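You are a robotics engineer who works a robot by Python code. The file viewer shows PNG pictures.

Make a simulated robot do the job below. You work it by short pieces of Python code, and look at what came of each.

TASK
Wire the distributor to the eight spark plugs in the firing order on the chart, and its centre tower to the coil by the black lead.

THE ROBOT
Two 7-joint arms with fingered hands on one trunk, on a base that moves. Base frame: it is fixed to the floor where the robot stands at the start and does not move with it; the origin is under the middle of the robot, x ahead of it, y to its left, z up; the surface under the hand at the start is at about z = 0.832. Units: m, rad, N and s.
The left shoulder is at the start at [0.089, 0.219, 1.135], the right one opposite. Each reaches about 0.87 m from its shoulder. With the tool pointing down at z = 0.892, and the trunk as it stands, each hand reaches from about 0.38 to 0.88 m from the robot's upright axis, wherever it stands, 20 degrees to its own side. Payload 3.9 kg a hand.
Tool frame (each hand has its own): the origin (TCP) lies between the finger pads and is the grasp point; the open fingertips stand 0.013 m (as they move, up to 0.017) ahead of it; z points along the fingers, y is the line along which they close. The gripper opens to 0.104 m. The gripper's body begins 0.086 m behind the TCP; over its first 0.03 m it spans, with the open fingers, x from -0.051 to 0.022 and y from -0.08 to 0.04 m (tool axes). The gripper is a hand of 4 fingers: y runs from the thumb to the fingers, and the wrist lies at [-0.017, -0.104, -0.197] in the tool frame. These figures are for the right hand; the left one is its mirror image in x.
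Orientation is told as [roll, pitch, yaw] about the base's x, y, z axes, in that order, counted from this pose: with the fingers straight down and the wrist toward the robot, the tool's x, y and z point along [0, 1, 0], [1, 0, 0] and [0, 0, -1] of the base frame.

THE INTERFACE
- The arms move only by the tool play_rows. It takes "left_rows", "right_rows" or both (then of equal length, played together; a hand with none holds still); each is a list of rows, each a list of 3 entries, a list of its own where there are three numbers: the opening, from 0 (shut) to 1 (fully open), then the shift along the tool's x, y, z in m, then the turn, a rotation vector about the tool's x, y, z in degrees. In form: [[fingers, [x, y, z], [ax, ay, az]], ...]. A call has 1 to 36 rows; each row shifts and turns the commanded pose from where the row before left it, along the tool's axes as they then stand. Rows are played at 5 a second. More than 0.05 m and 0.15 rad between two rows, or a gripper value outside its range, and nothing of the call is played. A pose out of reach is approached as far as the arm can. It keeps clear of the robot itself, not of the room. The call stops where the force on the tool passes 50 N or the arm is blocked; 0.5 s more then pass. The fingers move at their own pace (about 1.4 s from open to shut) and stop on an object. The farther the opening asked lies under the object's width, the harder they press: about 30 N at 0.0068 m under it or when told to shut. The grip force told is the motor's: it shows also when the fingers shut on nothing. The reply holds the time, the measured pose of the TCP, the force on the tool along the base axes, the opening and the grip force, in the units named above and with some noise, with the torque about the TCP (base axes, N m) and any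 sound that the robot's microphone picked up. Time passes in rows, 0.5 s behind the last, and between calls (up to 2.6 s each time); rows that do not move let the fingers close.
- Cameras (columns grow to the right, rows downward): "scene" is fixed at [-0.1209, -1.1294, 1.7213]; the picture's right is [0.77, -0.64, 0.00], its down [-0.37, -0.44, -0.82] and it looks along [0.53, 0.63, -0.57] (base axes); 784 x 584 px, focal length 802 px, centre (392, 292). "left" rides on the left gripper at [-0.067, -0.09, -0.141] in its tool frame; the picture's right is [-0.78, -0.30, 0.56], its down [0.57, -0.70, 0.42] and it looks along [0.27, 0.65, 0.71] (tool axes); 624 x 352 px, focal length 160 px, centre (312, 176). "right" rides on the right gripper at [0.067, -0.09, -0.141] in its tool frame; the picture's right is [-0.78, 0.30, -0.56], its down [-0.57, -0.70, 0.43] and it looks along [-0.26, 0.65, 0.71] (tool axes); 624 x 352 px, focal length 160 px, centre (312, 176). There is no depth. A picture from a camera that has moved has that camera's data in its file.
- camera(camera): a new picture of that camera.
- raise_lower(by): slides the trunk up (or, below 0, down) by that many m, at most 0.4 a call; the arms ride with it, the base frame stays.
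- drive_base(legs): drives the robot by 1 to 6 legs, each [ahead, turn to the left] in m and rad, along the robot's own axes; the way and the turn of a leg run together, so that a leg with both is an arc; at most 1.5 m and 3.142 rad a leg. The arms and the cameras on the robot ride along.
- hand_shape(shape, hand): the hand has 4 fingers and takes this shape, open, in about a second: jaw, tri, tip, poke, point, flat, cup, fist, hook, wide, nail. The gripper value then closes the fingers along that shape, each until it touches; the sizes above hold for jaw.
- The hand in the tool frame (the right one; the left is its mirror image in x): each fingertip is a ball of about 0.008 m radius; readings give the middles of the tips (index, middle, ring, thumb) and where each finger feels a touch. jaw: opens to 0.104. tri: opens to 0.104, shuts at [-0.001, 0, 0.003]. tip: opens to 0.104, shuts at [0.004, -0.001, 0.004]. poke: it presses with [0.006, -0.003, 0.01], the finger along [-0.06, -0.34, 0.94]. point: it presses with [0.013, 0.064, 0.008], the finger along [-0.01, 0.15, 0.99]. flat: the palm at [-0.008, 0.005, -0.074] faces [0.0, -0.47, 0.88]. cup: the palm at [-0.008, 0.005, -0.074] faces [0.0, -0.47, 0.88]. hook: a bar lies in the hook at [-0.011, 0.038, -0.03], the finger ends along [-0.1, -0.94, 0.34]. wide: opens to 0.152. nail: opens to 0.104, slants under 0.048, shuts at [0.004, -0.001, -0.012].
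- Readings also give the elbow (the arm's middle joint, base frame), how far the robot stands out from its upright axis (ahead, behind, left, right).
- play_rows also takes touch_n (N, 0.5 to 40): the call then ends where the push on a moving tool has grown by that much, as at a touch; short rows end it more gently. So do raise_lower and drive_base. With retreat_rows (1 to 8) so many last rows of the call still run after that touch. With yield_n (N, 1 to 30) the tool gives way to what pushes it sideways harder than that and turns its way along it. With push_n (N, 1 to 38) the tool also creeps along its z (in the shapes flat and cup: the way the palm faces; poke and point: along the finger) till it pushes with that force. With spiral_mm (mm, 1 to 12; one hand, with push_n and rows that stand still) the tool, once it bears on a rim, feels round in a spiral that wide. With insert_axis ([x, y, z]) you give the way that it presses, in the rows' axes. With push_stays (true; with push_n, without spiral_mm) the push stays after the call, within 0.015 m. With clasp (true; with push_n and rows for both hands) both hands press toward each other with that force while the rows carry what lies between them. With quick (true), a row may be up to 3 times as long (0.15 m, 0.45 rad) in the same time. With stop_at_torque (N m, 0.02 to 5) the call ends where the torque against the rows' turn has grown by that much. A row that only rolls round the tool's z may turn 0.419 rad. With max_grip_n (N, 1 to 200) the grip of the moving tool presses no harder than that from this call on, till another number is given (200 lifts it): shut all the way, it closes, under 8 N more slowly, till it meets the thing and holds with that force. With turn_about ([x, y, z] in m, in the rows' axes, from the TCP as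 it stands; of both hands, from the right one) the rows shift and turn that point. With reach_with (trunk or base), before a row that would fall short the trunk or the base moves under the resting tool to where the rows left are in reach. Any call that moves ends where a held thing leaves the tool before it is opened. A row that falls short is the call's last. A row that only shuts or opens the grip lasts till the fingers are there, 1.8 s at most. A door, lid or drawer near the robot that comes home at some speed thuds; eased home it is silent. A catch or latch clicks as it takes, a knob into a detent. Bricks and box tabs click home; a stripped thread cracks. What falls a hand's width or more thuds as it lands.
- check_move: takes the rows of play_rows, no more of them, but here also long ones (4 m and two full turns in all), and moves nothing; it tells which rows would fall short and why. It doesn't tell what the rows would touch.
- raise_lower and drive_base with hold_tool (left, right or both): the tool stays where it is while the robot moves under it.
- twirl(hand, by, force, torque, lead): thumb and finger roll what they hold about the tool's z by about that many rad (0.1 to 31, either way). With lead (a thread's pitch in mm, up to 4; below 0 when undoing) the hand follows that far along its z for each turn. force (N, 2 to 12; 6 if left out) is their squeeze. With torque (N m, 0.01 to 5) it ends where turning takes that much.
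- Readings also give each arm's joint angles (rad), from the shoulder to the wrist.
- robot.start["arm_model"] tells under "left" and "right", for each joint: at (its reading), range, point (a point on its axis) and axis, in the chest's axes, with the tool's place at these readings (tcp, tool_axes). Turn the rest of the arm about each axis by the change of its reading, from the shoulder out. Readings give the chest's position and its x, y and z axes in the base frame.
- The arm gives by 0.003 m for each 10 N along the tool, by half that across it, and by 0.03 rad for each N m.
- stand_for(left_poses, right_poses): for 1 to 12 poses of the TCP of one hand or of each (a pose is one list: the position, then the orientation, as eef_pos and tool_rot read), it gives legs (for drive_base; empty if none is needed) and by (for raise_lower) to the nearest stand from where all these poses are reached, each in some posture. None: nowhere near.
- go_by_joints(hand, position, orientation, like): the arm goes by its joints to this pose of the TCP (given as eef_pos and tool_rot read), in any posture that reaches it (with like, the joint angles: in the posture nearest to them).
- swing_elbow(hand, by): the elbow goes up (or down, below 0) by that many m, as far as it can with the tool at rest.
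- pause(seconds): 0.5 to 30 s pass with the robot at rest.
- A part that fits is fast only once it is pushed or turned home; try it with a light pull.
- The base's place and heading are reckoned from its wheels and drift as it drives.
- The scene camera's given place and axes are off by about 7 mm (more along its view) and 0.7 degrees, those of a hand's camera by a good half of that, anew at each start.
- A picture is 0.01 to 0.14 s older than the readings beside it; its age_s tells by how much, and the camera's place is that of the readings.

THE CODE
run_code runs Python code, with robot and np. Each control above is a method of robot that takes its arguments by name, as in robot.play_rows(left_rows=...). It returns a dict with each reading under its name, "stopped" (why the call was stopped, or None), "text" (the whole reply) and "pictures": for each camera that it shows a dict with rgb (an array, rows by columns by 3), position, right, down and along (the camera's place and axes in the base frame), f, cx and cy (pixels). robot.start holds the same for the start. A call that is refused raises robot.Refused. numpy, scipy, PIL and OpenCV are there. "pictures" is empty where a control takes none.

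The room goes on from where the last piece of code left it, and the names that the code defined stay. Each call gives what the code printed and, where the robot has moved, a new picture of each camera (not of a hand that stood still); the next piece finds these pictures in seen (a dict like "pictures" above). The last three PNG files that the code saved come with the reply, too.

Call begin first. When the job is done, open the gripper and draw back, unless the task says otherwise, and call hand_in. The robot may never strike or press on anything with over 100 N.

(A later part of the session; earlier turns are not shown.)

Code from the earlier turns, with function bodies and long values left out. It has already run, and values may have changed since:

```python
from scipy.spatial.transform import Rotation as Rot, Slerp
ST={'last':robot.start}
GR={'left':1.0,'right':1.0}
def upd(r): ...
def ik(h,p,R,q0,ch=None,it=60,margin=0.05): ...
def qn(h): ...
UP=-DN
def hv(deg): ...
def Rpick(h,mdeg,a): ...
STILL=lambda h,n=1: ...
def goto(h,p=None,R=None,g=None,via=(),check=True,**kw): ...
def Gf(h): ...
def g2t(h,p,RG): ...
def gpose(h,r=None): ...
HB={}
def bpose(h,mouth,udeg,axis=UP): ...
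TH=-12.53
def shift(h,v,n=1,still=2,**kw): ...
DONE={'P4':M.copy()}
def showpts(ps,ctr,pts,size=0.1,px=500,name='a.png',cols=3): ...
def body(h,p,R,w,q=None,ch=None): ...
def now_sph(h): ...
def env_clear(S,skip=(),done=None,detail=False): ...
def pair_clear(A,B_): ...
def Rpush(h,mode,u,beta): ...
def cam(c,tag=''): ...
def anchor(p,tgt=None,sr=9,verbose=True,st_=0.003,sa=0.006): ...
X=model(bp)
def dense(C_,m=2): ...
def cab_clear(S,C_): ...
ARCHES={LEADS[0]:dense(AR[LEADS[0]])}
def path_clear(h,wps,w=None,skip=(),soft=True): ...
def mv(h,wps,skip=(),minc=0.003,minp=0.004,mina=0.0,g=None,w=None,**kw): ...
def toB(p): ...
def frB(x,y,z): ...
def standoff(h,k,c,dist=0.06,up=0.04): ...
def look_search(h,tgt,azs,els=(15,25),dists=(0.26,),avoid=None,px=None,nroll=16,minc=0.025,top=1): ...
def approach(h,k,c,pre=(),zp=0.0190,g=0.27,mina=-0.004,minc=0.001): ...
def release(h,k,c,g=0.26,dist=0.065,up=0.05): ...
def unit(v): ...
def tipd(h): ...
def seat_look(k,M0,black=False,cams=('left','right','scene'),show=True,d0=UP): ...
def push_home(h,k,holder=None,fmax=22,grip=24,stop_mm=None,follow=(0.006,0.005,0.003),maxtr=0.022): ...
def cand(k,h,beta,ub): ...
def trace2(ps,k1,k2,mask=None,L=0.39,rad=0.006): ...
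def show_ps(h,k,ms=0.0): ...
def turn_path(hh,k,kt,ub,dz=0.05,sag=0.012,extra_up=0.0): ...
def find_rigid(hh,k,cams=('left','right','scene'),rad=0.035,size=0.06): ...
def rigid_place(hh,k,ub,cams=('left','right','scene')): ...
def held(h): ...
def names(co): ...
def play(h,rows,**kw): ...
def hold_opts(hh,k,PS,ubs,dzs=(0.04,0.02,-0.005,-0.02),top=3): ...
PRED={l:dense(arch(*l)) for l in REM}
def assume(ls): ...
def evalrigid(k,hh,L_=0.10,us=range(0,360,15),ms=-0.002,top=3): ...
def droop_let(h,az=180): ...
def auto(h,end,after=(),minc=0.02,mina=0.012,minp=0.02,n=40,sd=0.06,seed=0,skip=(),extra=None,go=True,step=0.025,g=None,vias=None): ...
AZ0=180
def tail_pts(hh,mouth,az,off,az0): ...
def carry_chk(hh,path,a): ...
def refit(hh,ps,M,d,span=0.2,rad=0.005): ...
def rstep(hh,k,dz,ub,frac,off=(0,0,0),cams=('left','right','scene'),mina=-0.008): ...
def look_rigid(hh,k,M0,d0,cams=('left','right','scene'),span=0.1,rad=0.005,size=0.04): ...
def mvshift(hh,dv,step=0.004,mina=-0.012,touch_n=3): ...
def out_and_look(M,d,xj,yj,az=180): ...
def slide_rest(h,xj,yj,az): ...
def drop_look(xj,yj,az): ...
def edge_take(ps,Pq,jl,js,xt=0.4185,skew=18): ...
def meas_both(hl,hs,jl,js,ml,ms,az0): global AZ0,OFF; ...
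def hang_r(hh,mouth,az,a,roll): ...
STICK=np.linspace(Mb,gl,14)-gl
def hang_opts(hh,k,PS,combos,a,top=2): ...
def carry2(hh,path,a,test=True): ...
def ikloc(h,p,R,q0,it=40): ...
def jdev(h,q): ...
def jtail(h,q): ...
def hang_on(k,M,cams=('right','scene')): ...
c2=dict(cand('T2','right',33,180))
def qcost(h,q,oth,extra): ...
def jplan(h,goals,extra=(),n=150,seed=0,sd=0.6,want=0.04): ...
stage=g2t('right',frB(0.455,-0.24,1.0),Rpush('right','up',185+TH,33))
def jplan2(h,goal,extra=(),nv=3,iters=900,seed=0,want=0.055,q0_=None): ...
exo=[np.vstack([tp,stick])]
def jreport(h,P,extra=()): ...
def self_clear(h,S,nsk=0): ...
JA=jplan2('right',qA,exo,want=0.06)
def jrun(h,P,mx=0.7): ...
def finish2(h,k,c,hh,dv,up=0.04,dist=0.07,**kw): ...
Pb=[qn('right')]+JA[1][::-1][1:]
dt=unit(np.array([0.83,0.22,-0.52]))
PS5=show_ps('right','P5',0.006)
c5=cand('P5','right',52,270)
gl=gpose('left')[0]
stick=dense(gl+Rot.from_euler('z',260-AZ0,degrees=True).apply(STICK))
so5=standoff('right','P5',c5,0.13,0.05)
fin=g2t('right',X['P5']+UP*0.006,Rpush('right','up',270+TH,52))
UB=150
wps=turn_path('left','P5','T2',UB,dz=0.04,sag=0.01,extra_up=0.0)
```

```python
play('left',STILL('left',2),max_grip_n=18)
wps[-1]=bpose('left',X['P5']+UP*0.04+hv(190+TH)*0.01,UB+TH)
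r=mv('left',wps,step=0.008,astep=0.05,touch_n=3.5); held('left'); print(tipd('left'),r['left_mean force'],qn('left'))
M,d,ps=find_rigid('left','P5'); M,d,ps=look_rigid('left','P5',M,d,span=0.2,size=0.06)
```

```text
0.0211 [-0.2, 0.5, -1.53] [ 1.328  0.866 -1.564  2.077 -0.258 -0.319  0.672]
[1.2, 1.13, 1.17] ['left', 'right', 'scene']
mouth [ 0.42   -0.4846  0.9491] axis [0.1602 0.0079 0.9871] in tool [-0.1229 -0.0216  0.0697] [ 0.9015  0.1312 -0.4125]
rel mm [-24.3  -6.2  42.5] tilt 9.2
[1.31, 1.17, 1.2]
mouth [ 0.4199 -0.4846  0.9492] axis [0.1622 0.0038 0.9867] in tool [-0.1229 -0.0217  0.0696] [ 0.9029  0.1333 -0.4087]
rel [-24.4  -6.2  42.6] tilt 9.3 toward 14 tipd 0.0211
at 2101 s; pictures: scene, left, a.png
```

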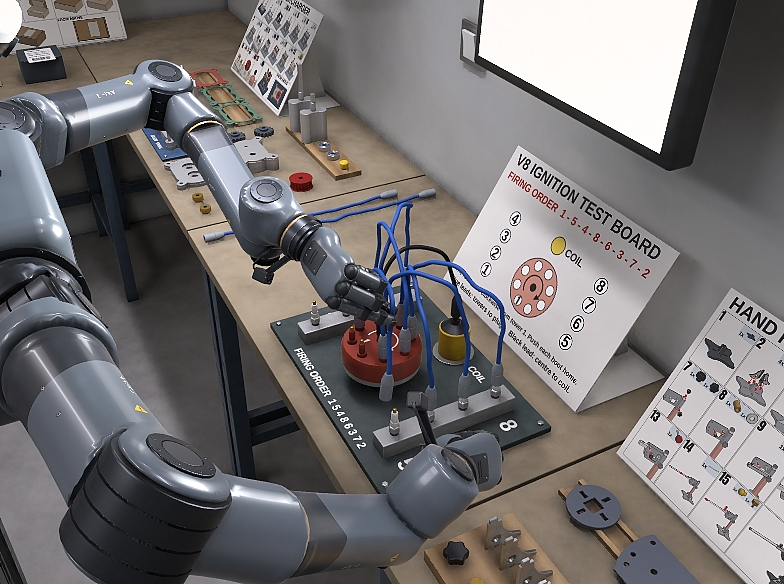

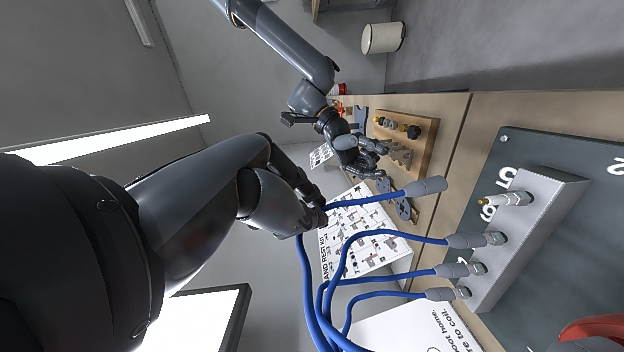

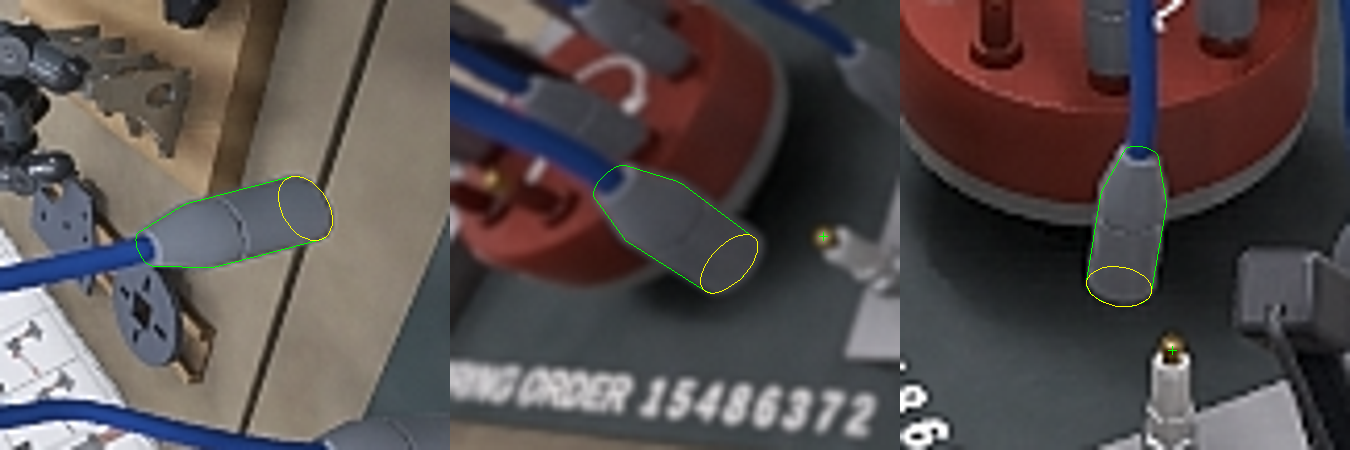

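```python
M,d,ps=rigid_place('left','P5',UB); print(tipd('left'),ST['last']['left_mean force'])
```

```text
[1.25, 1.17, 1.19] [1.3, 1.17, 1.21]
mouth [ 0.4415 -0.4768  0.9321] axis [ 0.0243 -0.0006  0.9997] in tool [-0.1234 -0.0214  0.0671] [ 0.9123  0.1168 -0.3926]
rel mm [-2.8  1.5 25.6] tilt 1.4
[1.28, 1.08, 1.09] [1.31, 1.1, 1.16]
mouth [ 0.4415 -0.4785  0.9193] axis [ 0.0146 -0.0017  0.9999] in tool [-0.1226 -0.0206  0.065 ] [ 0.9167  0.1117 -0.3837]
rel mm [-2.8 -0.1 12.7] tilt 0.8
[1.31, 1.07, 0.99] [1.32, 1.08, 1.13]
mouth [ 0.4426 -0.477   0.9148] axis [0.0045 0.0025 1.    ] in tool [-0.1229 -0.0217  0.0641] [ 0.9182  0.106  -0.3817]
rel mm [-1.6  1.4  8.3] tilt 0.3
[1.26, 1.03, 0.98] [1.3, 1.04, 1.12]
mouth [ 0.4426 -0.4791  0.9151] axis [-0.0033  0.0122  0.9999] in tool [-0.1228 -0.0198  0.0642] [ 0.9148  0.0956 -0.3924]
rel mm [-1.7 -0.7  8.5] tilt 0.7
mouth rel [ 1.4  1.3 -3.7] top rel [ 5.6  3.3 38. ] [1.23, 1.1, 1.18] ['left', 'right', 'scene']
0.0211 [-0.1, 0.23, 1.33]
at 2115 s; pictures: scene, left, a.png
```

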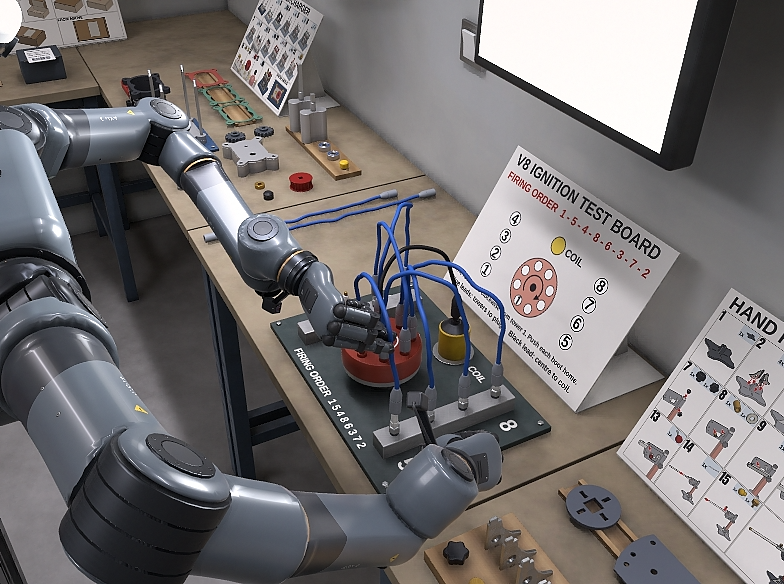

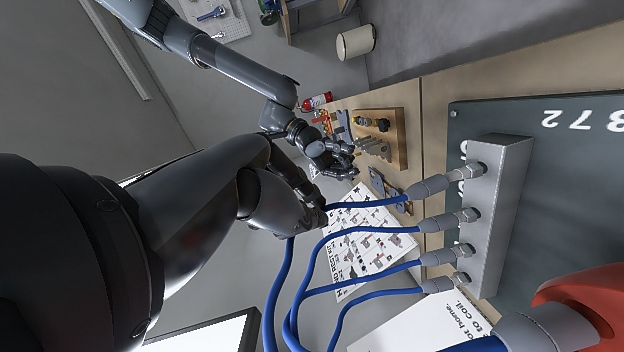

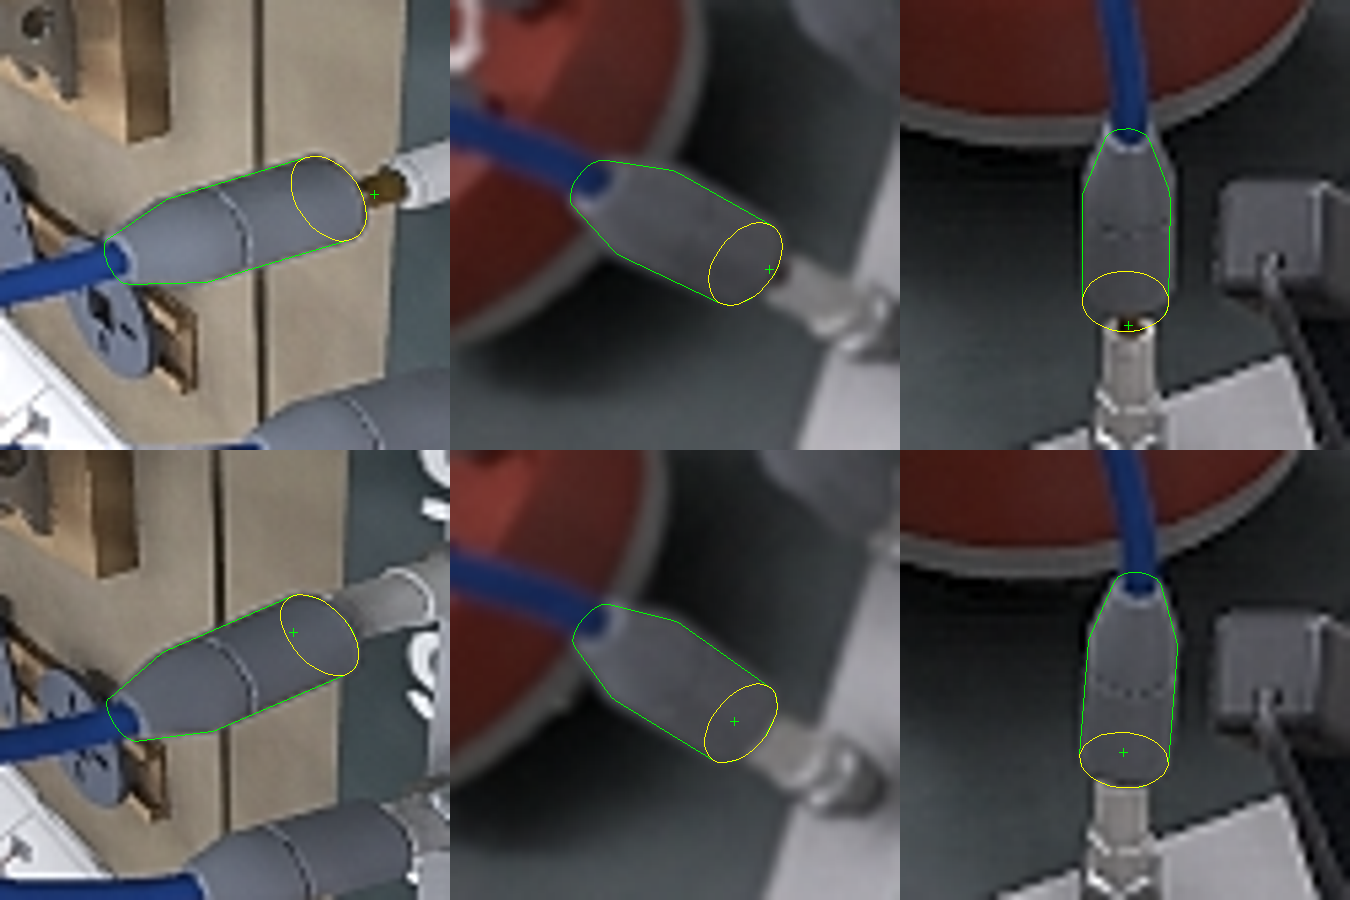

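```python
shift('left',UP*0.003,2,4); M,d,ps=look_rigid('left','P5',X['P5']+np.array([0.001,0.001,-0.002]),UP,span=0.1,rad=0.003)
e=X['P5']-M; shift('left',[e[0],e[1],0],2,4); shift('left',[0,0,e[2]-0.0055],4,4,touch_n=3)
M,d,ps=look_rigid('left','P5',X['P5']-UP*0.005,UP,span=0.1,rad=0.003)
```

```text
[1.25, 1.06, 1.09]
mouth [ 0.4455 -0.4771  0.9044] axis [-0.0105  0.0048  0.9999] in tool [-0.1222 -0.0211  0.0644] [ 0.9136  0.1058 -0.3927]
rel [ 1.3  1.2 -2.2] tilt 0.7 toward 168 tipd 0.0211
[1.23, 0.98, 1.02]
mouth [ 0.4436 -0.479   0.9008] axis [-0.0138  0.0039  0.9999] in tool [-0.1233 -0.0203  0.0651] [ 0.9125  0.1086 -0.3944]
rel [-0.7 -0.6 -5.8] tilt 0.8 toward 177 tipd 0.0211
at 2119 s; pictures: scene, a.png
```

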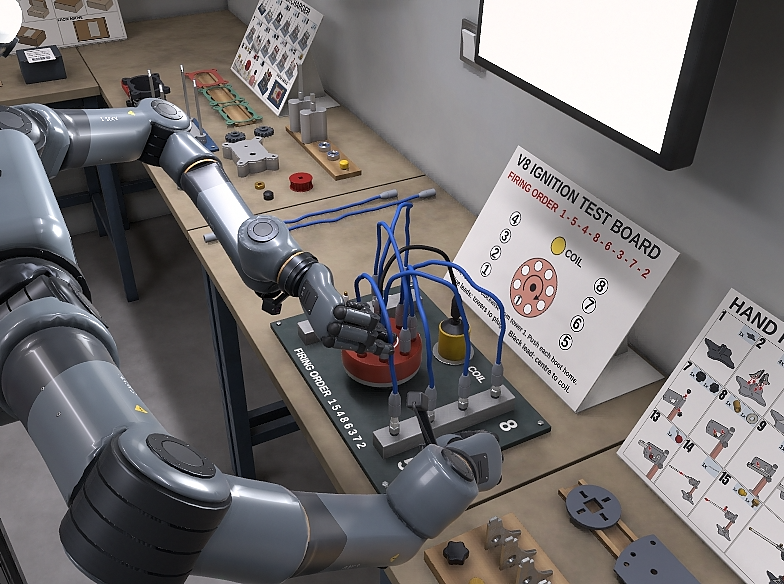

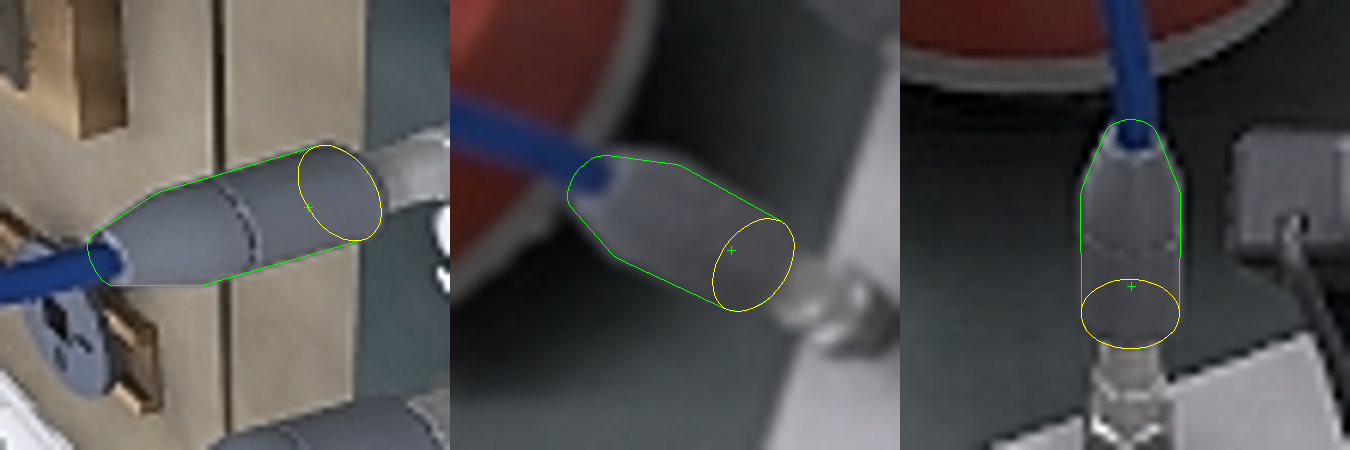

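```python
ps=approach('right','P5',c5,zp=0.0222); print(qn('right'),tipd('left'),pair_clear(now_sph('left'),now_sph('right')))
```

```text
right no anchor
pinch rel [-1.1 -1.1 22.6] [-1.1 -1.1 22.6] None
[ 0.476  1.497 -1.176  2.126  0.182 -0.134  2.29 ] 0.0211 0.03475783102911352
at 2127 s; pictures: scene, right, a.png
```

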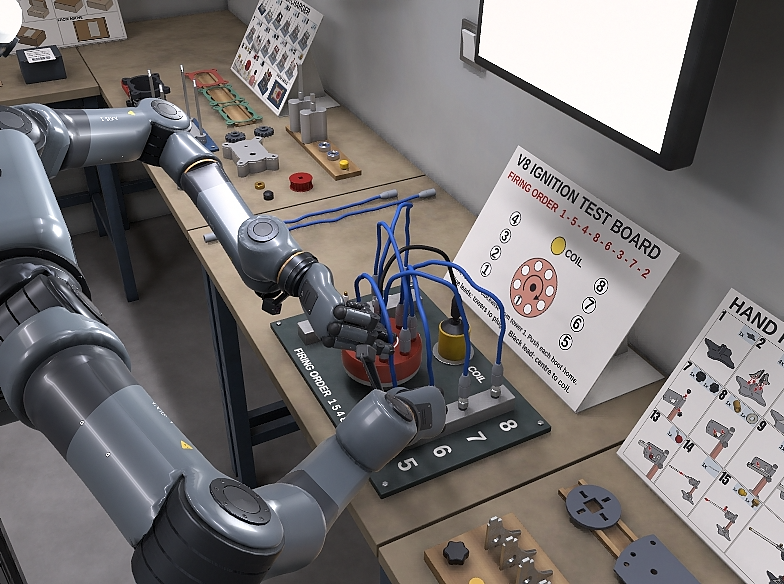

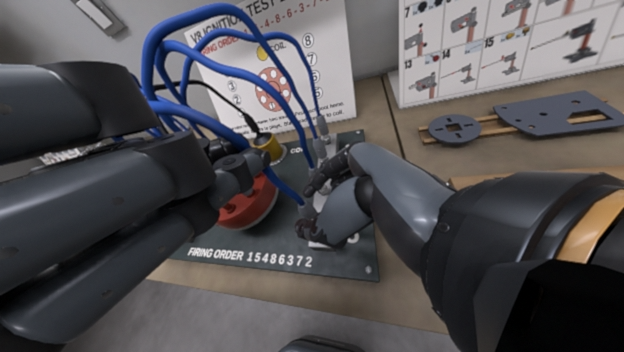

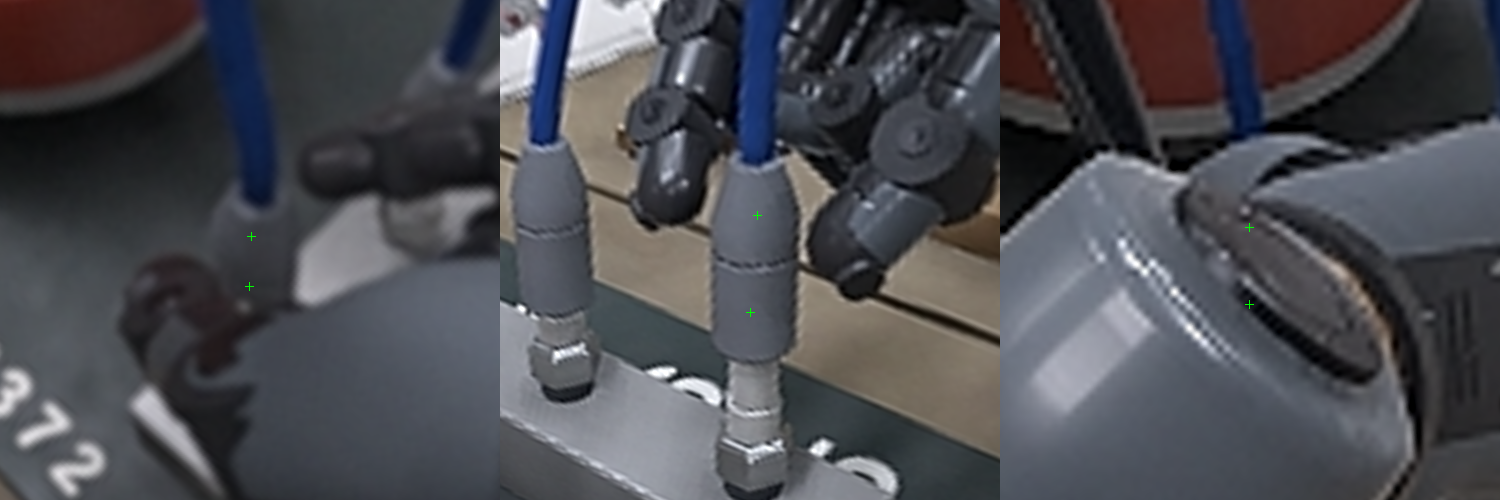

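```python
sn,ps=finish2('right','P5',c5,'left',hv(90+TH)*0.0015+hv(TH)*0.0005-UP*0.0005,up=0.03,dist=0.08)
```

```text
closed 0.0115 [[0.0065, 0.0065, 0.0032], None, None, [-0.0017, -0.0086, 0.0009]] [-0.88, 0.77, 0.29]
2.5mm/-0N(-0,-0)w11.4, 5.1mm/2N(1,-0)w11.5, 6.3mm/2N(2,0)w11.5, 6.7mm/5N(1,0)w11.5, 8.1mm/8N(-0,-0)w11.5, 9.3mm/8N(1,-1)w11.5, 9.8mm/10N(-0,-0)w11.5, 11.0mm/8N(-1,-0)w11.5, 12.3mm/9N(-0,1)w11.5 snap, 12.7mm/10N(-1,0)w11.1, 15.3mm/11N(-0,1)w11.1, 15.7mm/15N(0,-0)w11.1, 14.8mm/17N(-1,0)w11.1
F [-0.66  0.26 16.76] drift [  0.4   1.7 -14.8] touch [[0.006, 0.0071, 0.003], None, None, [0.0012, -0.0105, 0.0019]]
snap True unloaded [0.47 2.27 0.97]
holder tipd 0.0211
mouth rel [  0.9   0.2 -19. ] top rel [-0.7  0.3 22.9] [1.2, 0.8, 0.98] ['left', 'right', 'scene']
at 2155 s; pictures: scene, right, left, a.png
```

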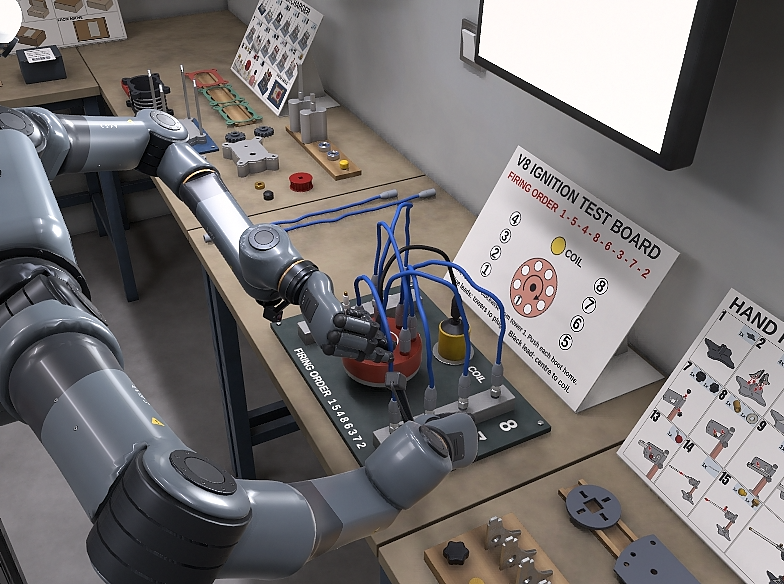

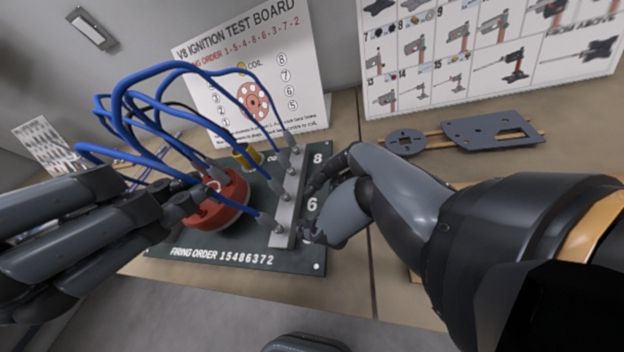

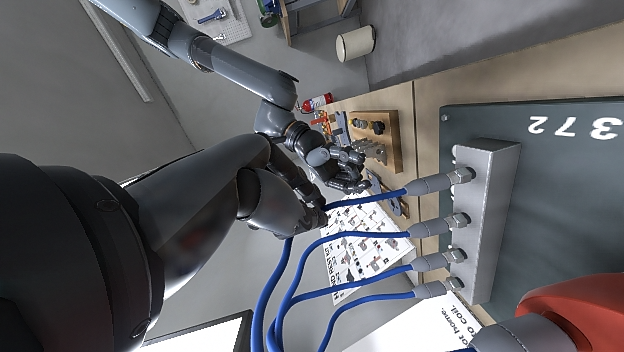

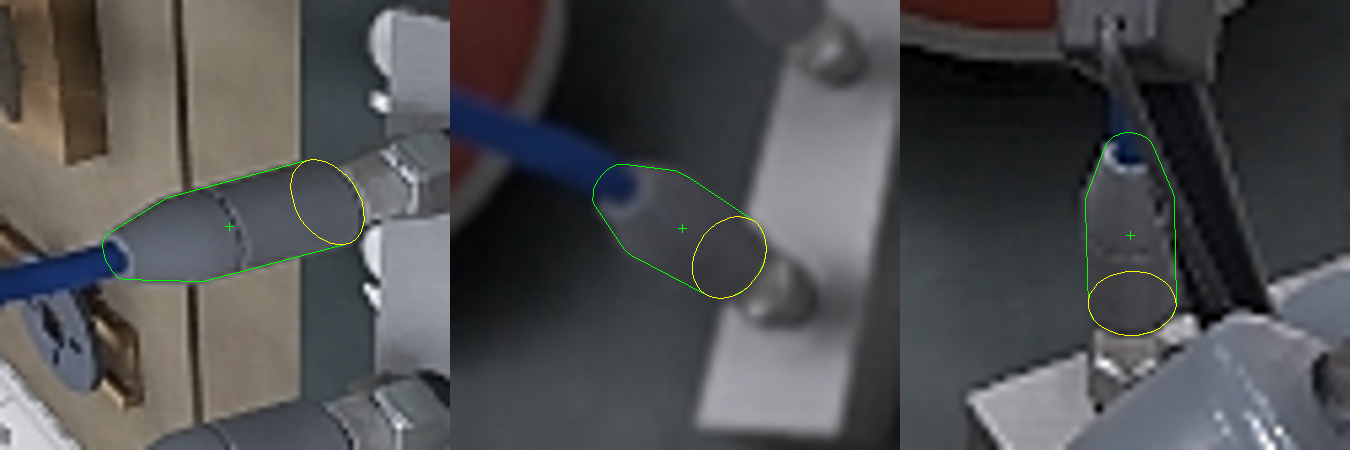

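```python
h='left'; GR[h]=0.27; play(h,STILL(h,3),max_grip_n=14); g_,RG=gpose(h); uo=hv(165+TH)
wl=[g2t(h,g_+uo*0.035+UP*0.012,RG),g2t(h,g_+uo*0.07+UP*0.03,RG),g2t(h,g_+uo*0.09+UP*0.04+hv(90+TH)*0.05,RG)]
print(path_clear(h,wl)); mv(h,wl,step=0.012,touch_n=4,mina=-0.002); D_real=dict(DONE)
ARCHES[('T2','P5')]=PRED[('T2','P5')]
ctr=frB(0.57,-0.26,1.0); pv=[anchor(cam(n),ctr,verbose=False) for n in ('left','right','scene')]
LPl=look_search('left',ctr,range(120,170,10),els=(5,15),dists=(0.3,0.36),minc=0.03,px=(440,176)); auto('left',LPl,sd=0.04)
pv2=[anchor(cam(n),ctr,verbose=False) for n in ('left','right','scene')]
T_=trace2([pv[0]]+pv2,'T2','P5'); print(len(T_),toB(T_[::3]).round(3).tolist())
showpts([pv[0]]+pv2,ctr,T_,0.18,650,cols=2);
```

```text
(0.0891, 'P5', 0.0792, 0.12, 0.063, 'T5')
[(120, 5, np.float64(0.0), 0.41), (120, 5, np.float64(0.0), 0.47), (120, 5, np.float64(0.0), 0.43), (120, 5, np.float64(0.0), 0.36), (120, 15, np.float64(0.0), 0.39)]
auto 0 (0.1418, 'T2', 0.1832, 0.13, 0.0778, 'T2')
T2 P5 gap 0.0049 n 39 min score 0.52 0.66
40 [[0.575, -0.178, 0.96], [0.568, -0.184, 0.988], [0.561, -0.191, 1.016], [0.555, -0.208, 1.04], [0.551, -0.23, 1.059], [0.544, -0.255, 1.073], [0.538, -0.284, 1.078], [0.535, -0.306, 1.068], [0.532, -0.333, 1.056], [0.527, -0.359, 1.044], [0.526, -0.373, 1.018], [0.528, -0.374, 0.989], [0.533, -0.375, 0.959], [0.538, -0.373, 0.93]]
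at 2171 s; pictures: scene, left, a.png
```

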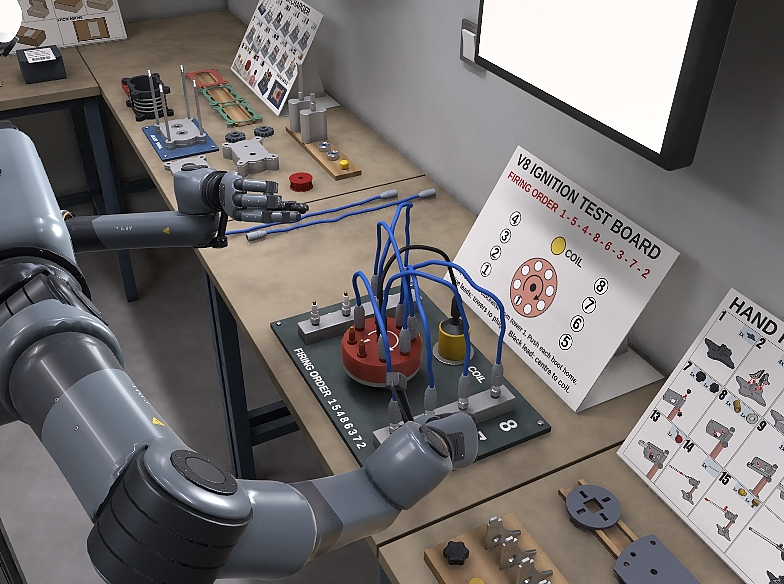

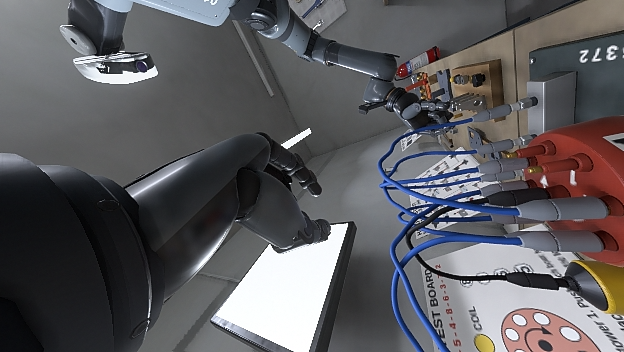

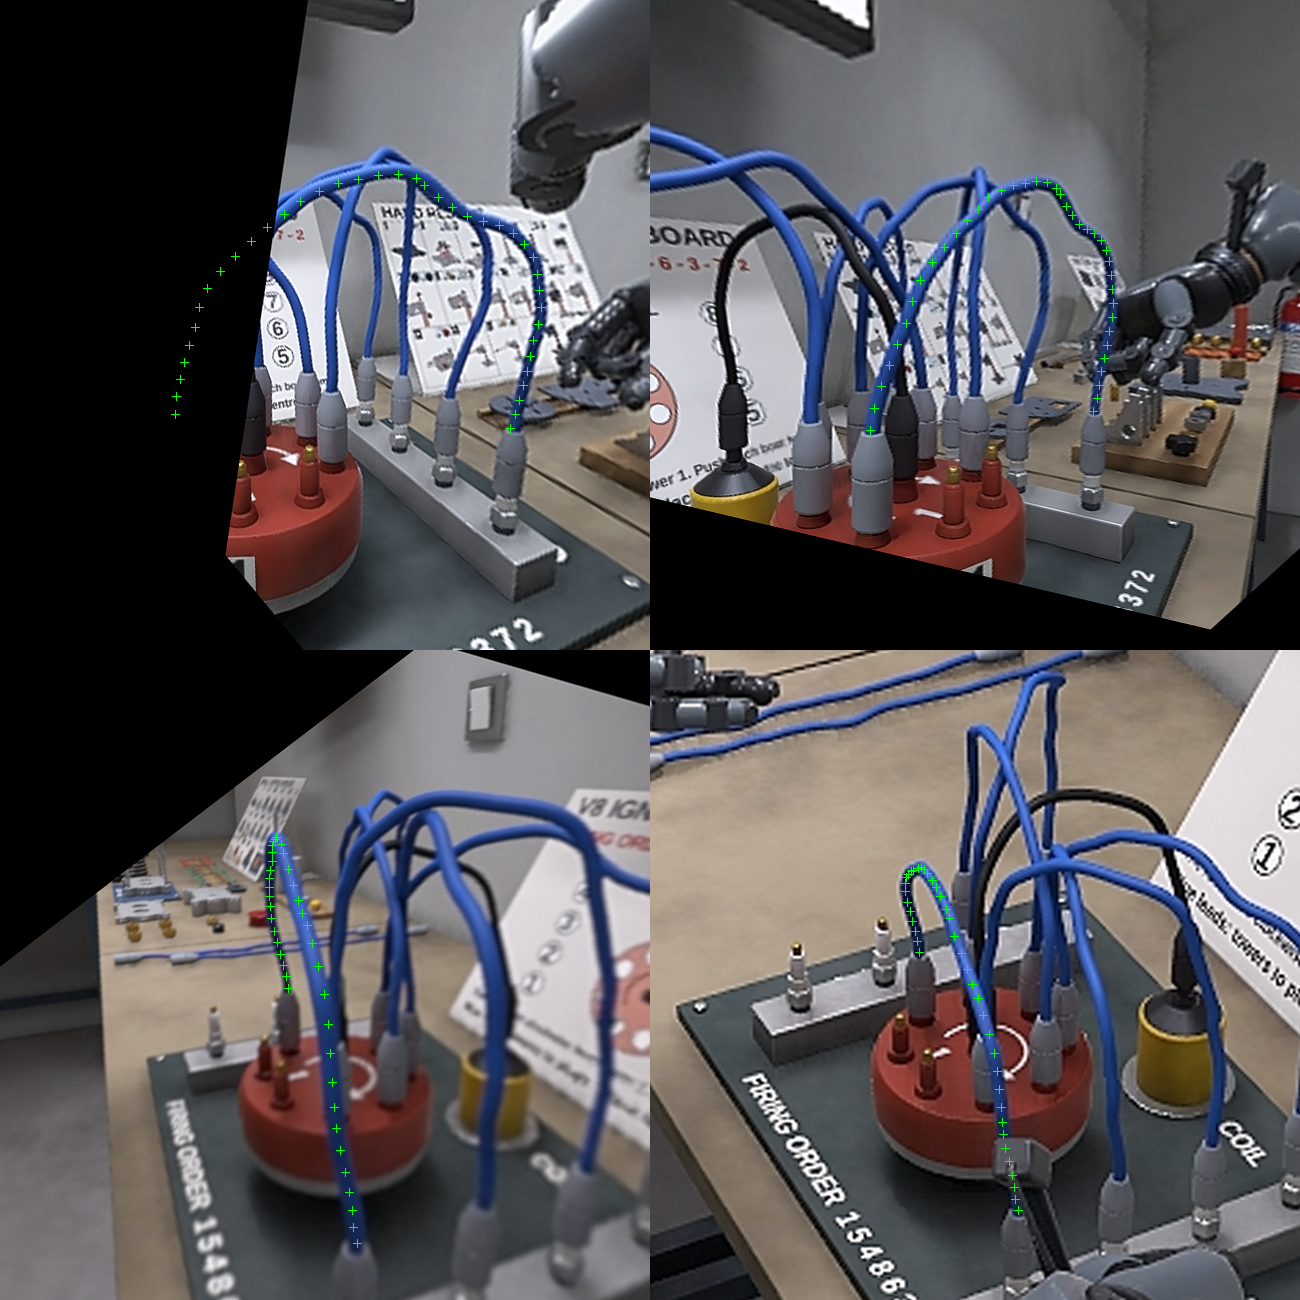

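```python
ARCHES[('T2','P5')]=dense(T_); A_real=dict(ARCHES)
RGq=Rpick('left',180+TH,-15); st0=g2t('left',frB(0.505,-0.228,1.03),RGq); en0=g2t('left',frB(0.578,-0.228,1.03),RGq)
auto('left',st0,after=[en0],sd=0.04,g=0.25,vias=[frB(0.47,-0.12,1.08)]); print(qn('left'))
own=ARCHES.pop(('T2','P5')); print(path_clear('left',[en0]))
r=mv('left',[en0],step=0.005,touch_n=2.5,mina=-0.004); print(r['left_mean force'],r.get('left_touch'))
upd(robot.pause(seconds=3)); ARCHES[('T2','P5')]=own
pv=[anchor(cam(n),ctr,verbose=False) for n in ('left','right','scene')]; showpts(pv,ctr,T_,0.16,600);
```

```text
[(0.0845, 'T7', 0.194, 0.11, 0.0004, 'T2'), (0.0845, 'T7', 0.194, 0.1, 0.0004, 'T2'), (0.0845, 'T7', 0.194, -0.04, 0.0004, 'T2'), (0.0845, 'T7', 0.194, 0.07, 0.0004, 'T2')]
Traceback (most recent call last):
  File "code340", line 3, in <module>
    auto('left',st0,after=[en0],sd=0.04,g=0.25,vias=[frB(0.47,-0.12,1.08)]); print(qn('left'))
    ~~~~^^^^^^^^^^^^^^^^^^^^^^^^^^^^^^^^^^^^^^^^^^^^^^^^^^^^^^^^^^^^^^^^^^^
  File "code278", line 17, in auto
    print(sorted(cands,key=lambda p:-min(p[0],p[2],p[4]))[:4]); raise Abort('no way')
                                                                ^^^^^^^^^^^^^^^^^^^^^
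Abort: no way
at 2171 s; pictures: none, as the robot has not moved
```

```python
for a_ in (-35,-45,-55):
    RGq=Rpick('left',175+TH,a_); st0=g2t('left',frB(0.505,-0.228,1.035),RGq); en0=g2t('left',frB(0.587,-0.228,1.035),RGq)
    S0=body('left',*st0,0.026); S1=body('left',*en0,0.026); own=ARCHES[('T2','P5')]
    xs=[x for x in np.arange(0.505,0.6,0.002) if cab_clear(body('left',*g2t('left',frB(x,-0.228,1.035),RGq),0.026),own)<0]
    print(a_,round(cab_clear(S0,own),3),'first touch',round(xs[0],3),{l[0]:round(cab_clear(S1,C_),3) for l,C_ in ARCHES.items()},env_clear(S1),ik('left',*st0,qn('left'))[1:3])
```

```text
-35 0.022 first touch 0.537 {'T3': np.float64(0.023), 'T4': np.float64(0.04), 'C': np.float64(0.005), 'T5': np.float64(0.026), 'T6': np.float64(0.024), 'T7': np.float64(-0.0), 'T2': np.float64(-0.002)} (np.float64(0.05696556809590626), 'C') (np.float64(1.3015862336535752e-16), np.float64(0.08011787015372862))
-45 0.031 first touch 0.543 {'T3': np.float64(0.022), 'T4': np.float64(0.04), 'C': np.float64(0.004), 'T5': np.float64(0.03), 'T6': np.float64(0.024), 'T7': np.float64(0.0), 'T2': np.float64(-0.011)} (np.float64(0.05662813341972109), 'C') (np.float64(4.788175542714309e-16), np.float64(0.07214324499481961))
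-55 0.036 first touch 0.543 {'T3': np.float64(0.022), 'T4': np.float64(0.04), 'C': np.float64(0.004), 'T5': np.float64(0.03), 'T6': np.float64(0.024), 'T7': np.float64(0.001), 'T2': np.float64(-0.007)} (np.float64(0.056282674765215604), 'C') (np.float64(3.3468588773871466e-16), np.float64(0.08306244123490547))
at 2171 s; pictures: none, as the robot has not moved
```

```python
RGq=Rpick('left',172+TH,-45); st0=g2t('left',frB(0.515,-0.228,1.035),RGq); en0=g2t('left',frB(0.587,-0.228,1.035),RGq)
auto('left',st0,after=[en0],sd=0.03,g=0.25,vias=[frB(0.49,-0.14,1.06)]); print(qn('left'))
own=ARCHES.pop(('T2','P5'))
try: r=mv('left',[en0],step=0.005,touch_n=2.5,mina=-0.004); print(r['left_mean force'],r.get('left_touch'))
finally: ARCHES[('T2','P5')]=own
upd(robot.pause(seconds=3))
pv=[anchor(cam(n),ctr,verbose=False) for n in ('left','right','scene')]; showpts(pv,ctr,T_,0.16,600);
```

```text
auto 0 (0.0817, 'T2', 0.1965, 0.12, 0.0234, 'T2')
[ 1.213  1.244 -1.606  2.409 -0.005 -0.564  0.586]
left p=[0.5181, -0.3466, 1.039] rpy=[  44.1  -10.  -100.7] F=[-1.0, 0.0, -2.9] w=0.0258 gf=0.0 q=[1.3, 1.18, -1.61, 2.2, 0.1, -0.42, 0.56] STOP:stopped in row 17 (left hand): the force on the tool changed by as much as was asked; the commanded pose now l 
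left p=[0.5181, -0.3466, 1.039] rpy=[  44.1  -10.  -100.7] F=[-1.0, 0.0, -2.9] w=0.0258 gf=0.0 q=[1.3, 1.18, -1.61, 2.2, 0.1, -0.42, 0.56] STOP:stopped in row 17 (left hand): the force on the tool changed by as much as was asked; the commanded pose now l 
Traceback (most recent call last):
  File "code342", line 4, in <module>
    try: r=mv('left',[en0],step=0.005,touch_n=2.5,mina=-0.004); print(r['left_mean force'],r.get('left_touch'))
           ~~^^^^^^^^^^^^^^^^^^^^^^^^^^^^^^^^^^^^^^^^^^^^^^^^^
  File "code67", line 22, in mv
    if bad: brief(h); raise Abort('stopped')
                      ^^^^^^^^^^^^^^^^^^^^^^
Abort: stopped
at 2182 s; pictures: scene, left
```

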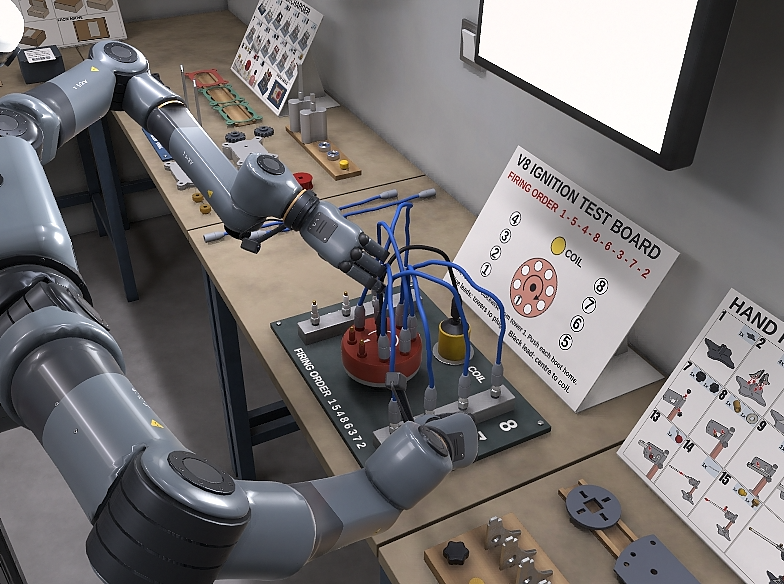

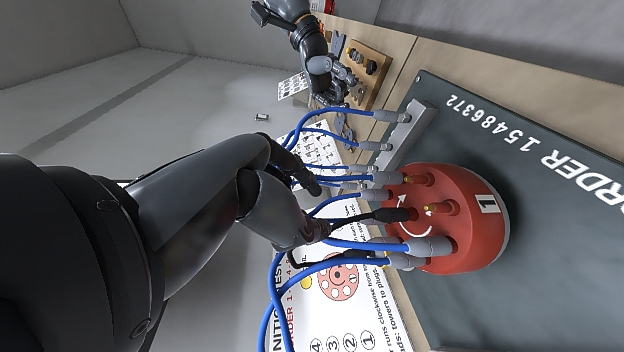

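```python
own=ARCHES.pop(('T2','P5'))
try: goto('left',*g2t('left',frB(0.505,-0.225,1.03),RGq),via=[g2t('left',frB(0.575,-0.228,1.03),RGq)],step=0.006,quiet=True)
finally: ARCHES[('T2','P5')]=own
auto('left',LPl,sd=0.04,mina=0.005); upd(robot.pause(seconds=2))
pv2=[anchor(cam(n),ctr,verbose=False) for n in ('left','right','scene')]
T_=trace2(pv2,'T2','P5'); print(len(T_),toB(T_[::3]).round(3).tolist())
showpts(pv2,ctr,T_,0.16,600); M,d,ps=seat_look('T2',X['T2']-UP*0.019,show=False)
```

```text
auto 0 (0.0881, 'T2', 0.215, 0.07, 0.0375, 'T2')
T2 P5 gap 0.0042 n 38 min score 0.7 0.62
39 [[0.575, -0.178, 0.96], [0.572, -0.184, 0.989], [0.565, -0.192, 1.017], [0.561, -0.209, 1.041], [0.556, -0.231, 1.06], [0.55, -0.257, 1.073], [0.543, -0.286, 1.078], [0.539, -0.315, 1.062], [0.533, -0.343, 1.054], [0.529, -0.366, 1.037], [0.528, -0.374, 1.008], [0.531, -0.373, 0.979], [0.535, -0.374, 0.95]]
mouth rel [ -0.2   0.3 -19. ] top rel [ 0.6 -1.1 23. ] [1.28, 0.66, 0.63] ['left', 'right', 'scene']
at 2194 s; pictures: scene, left, a.png
```

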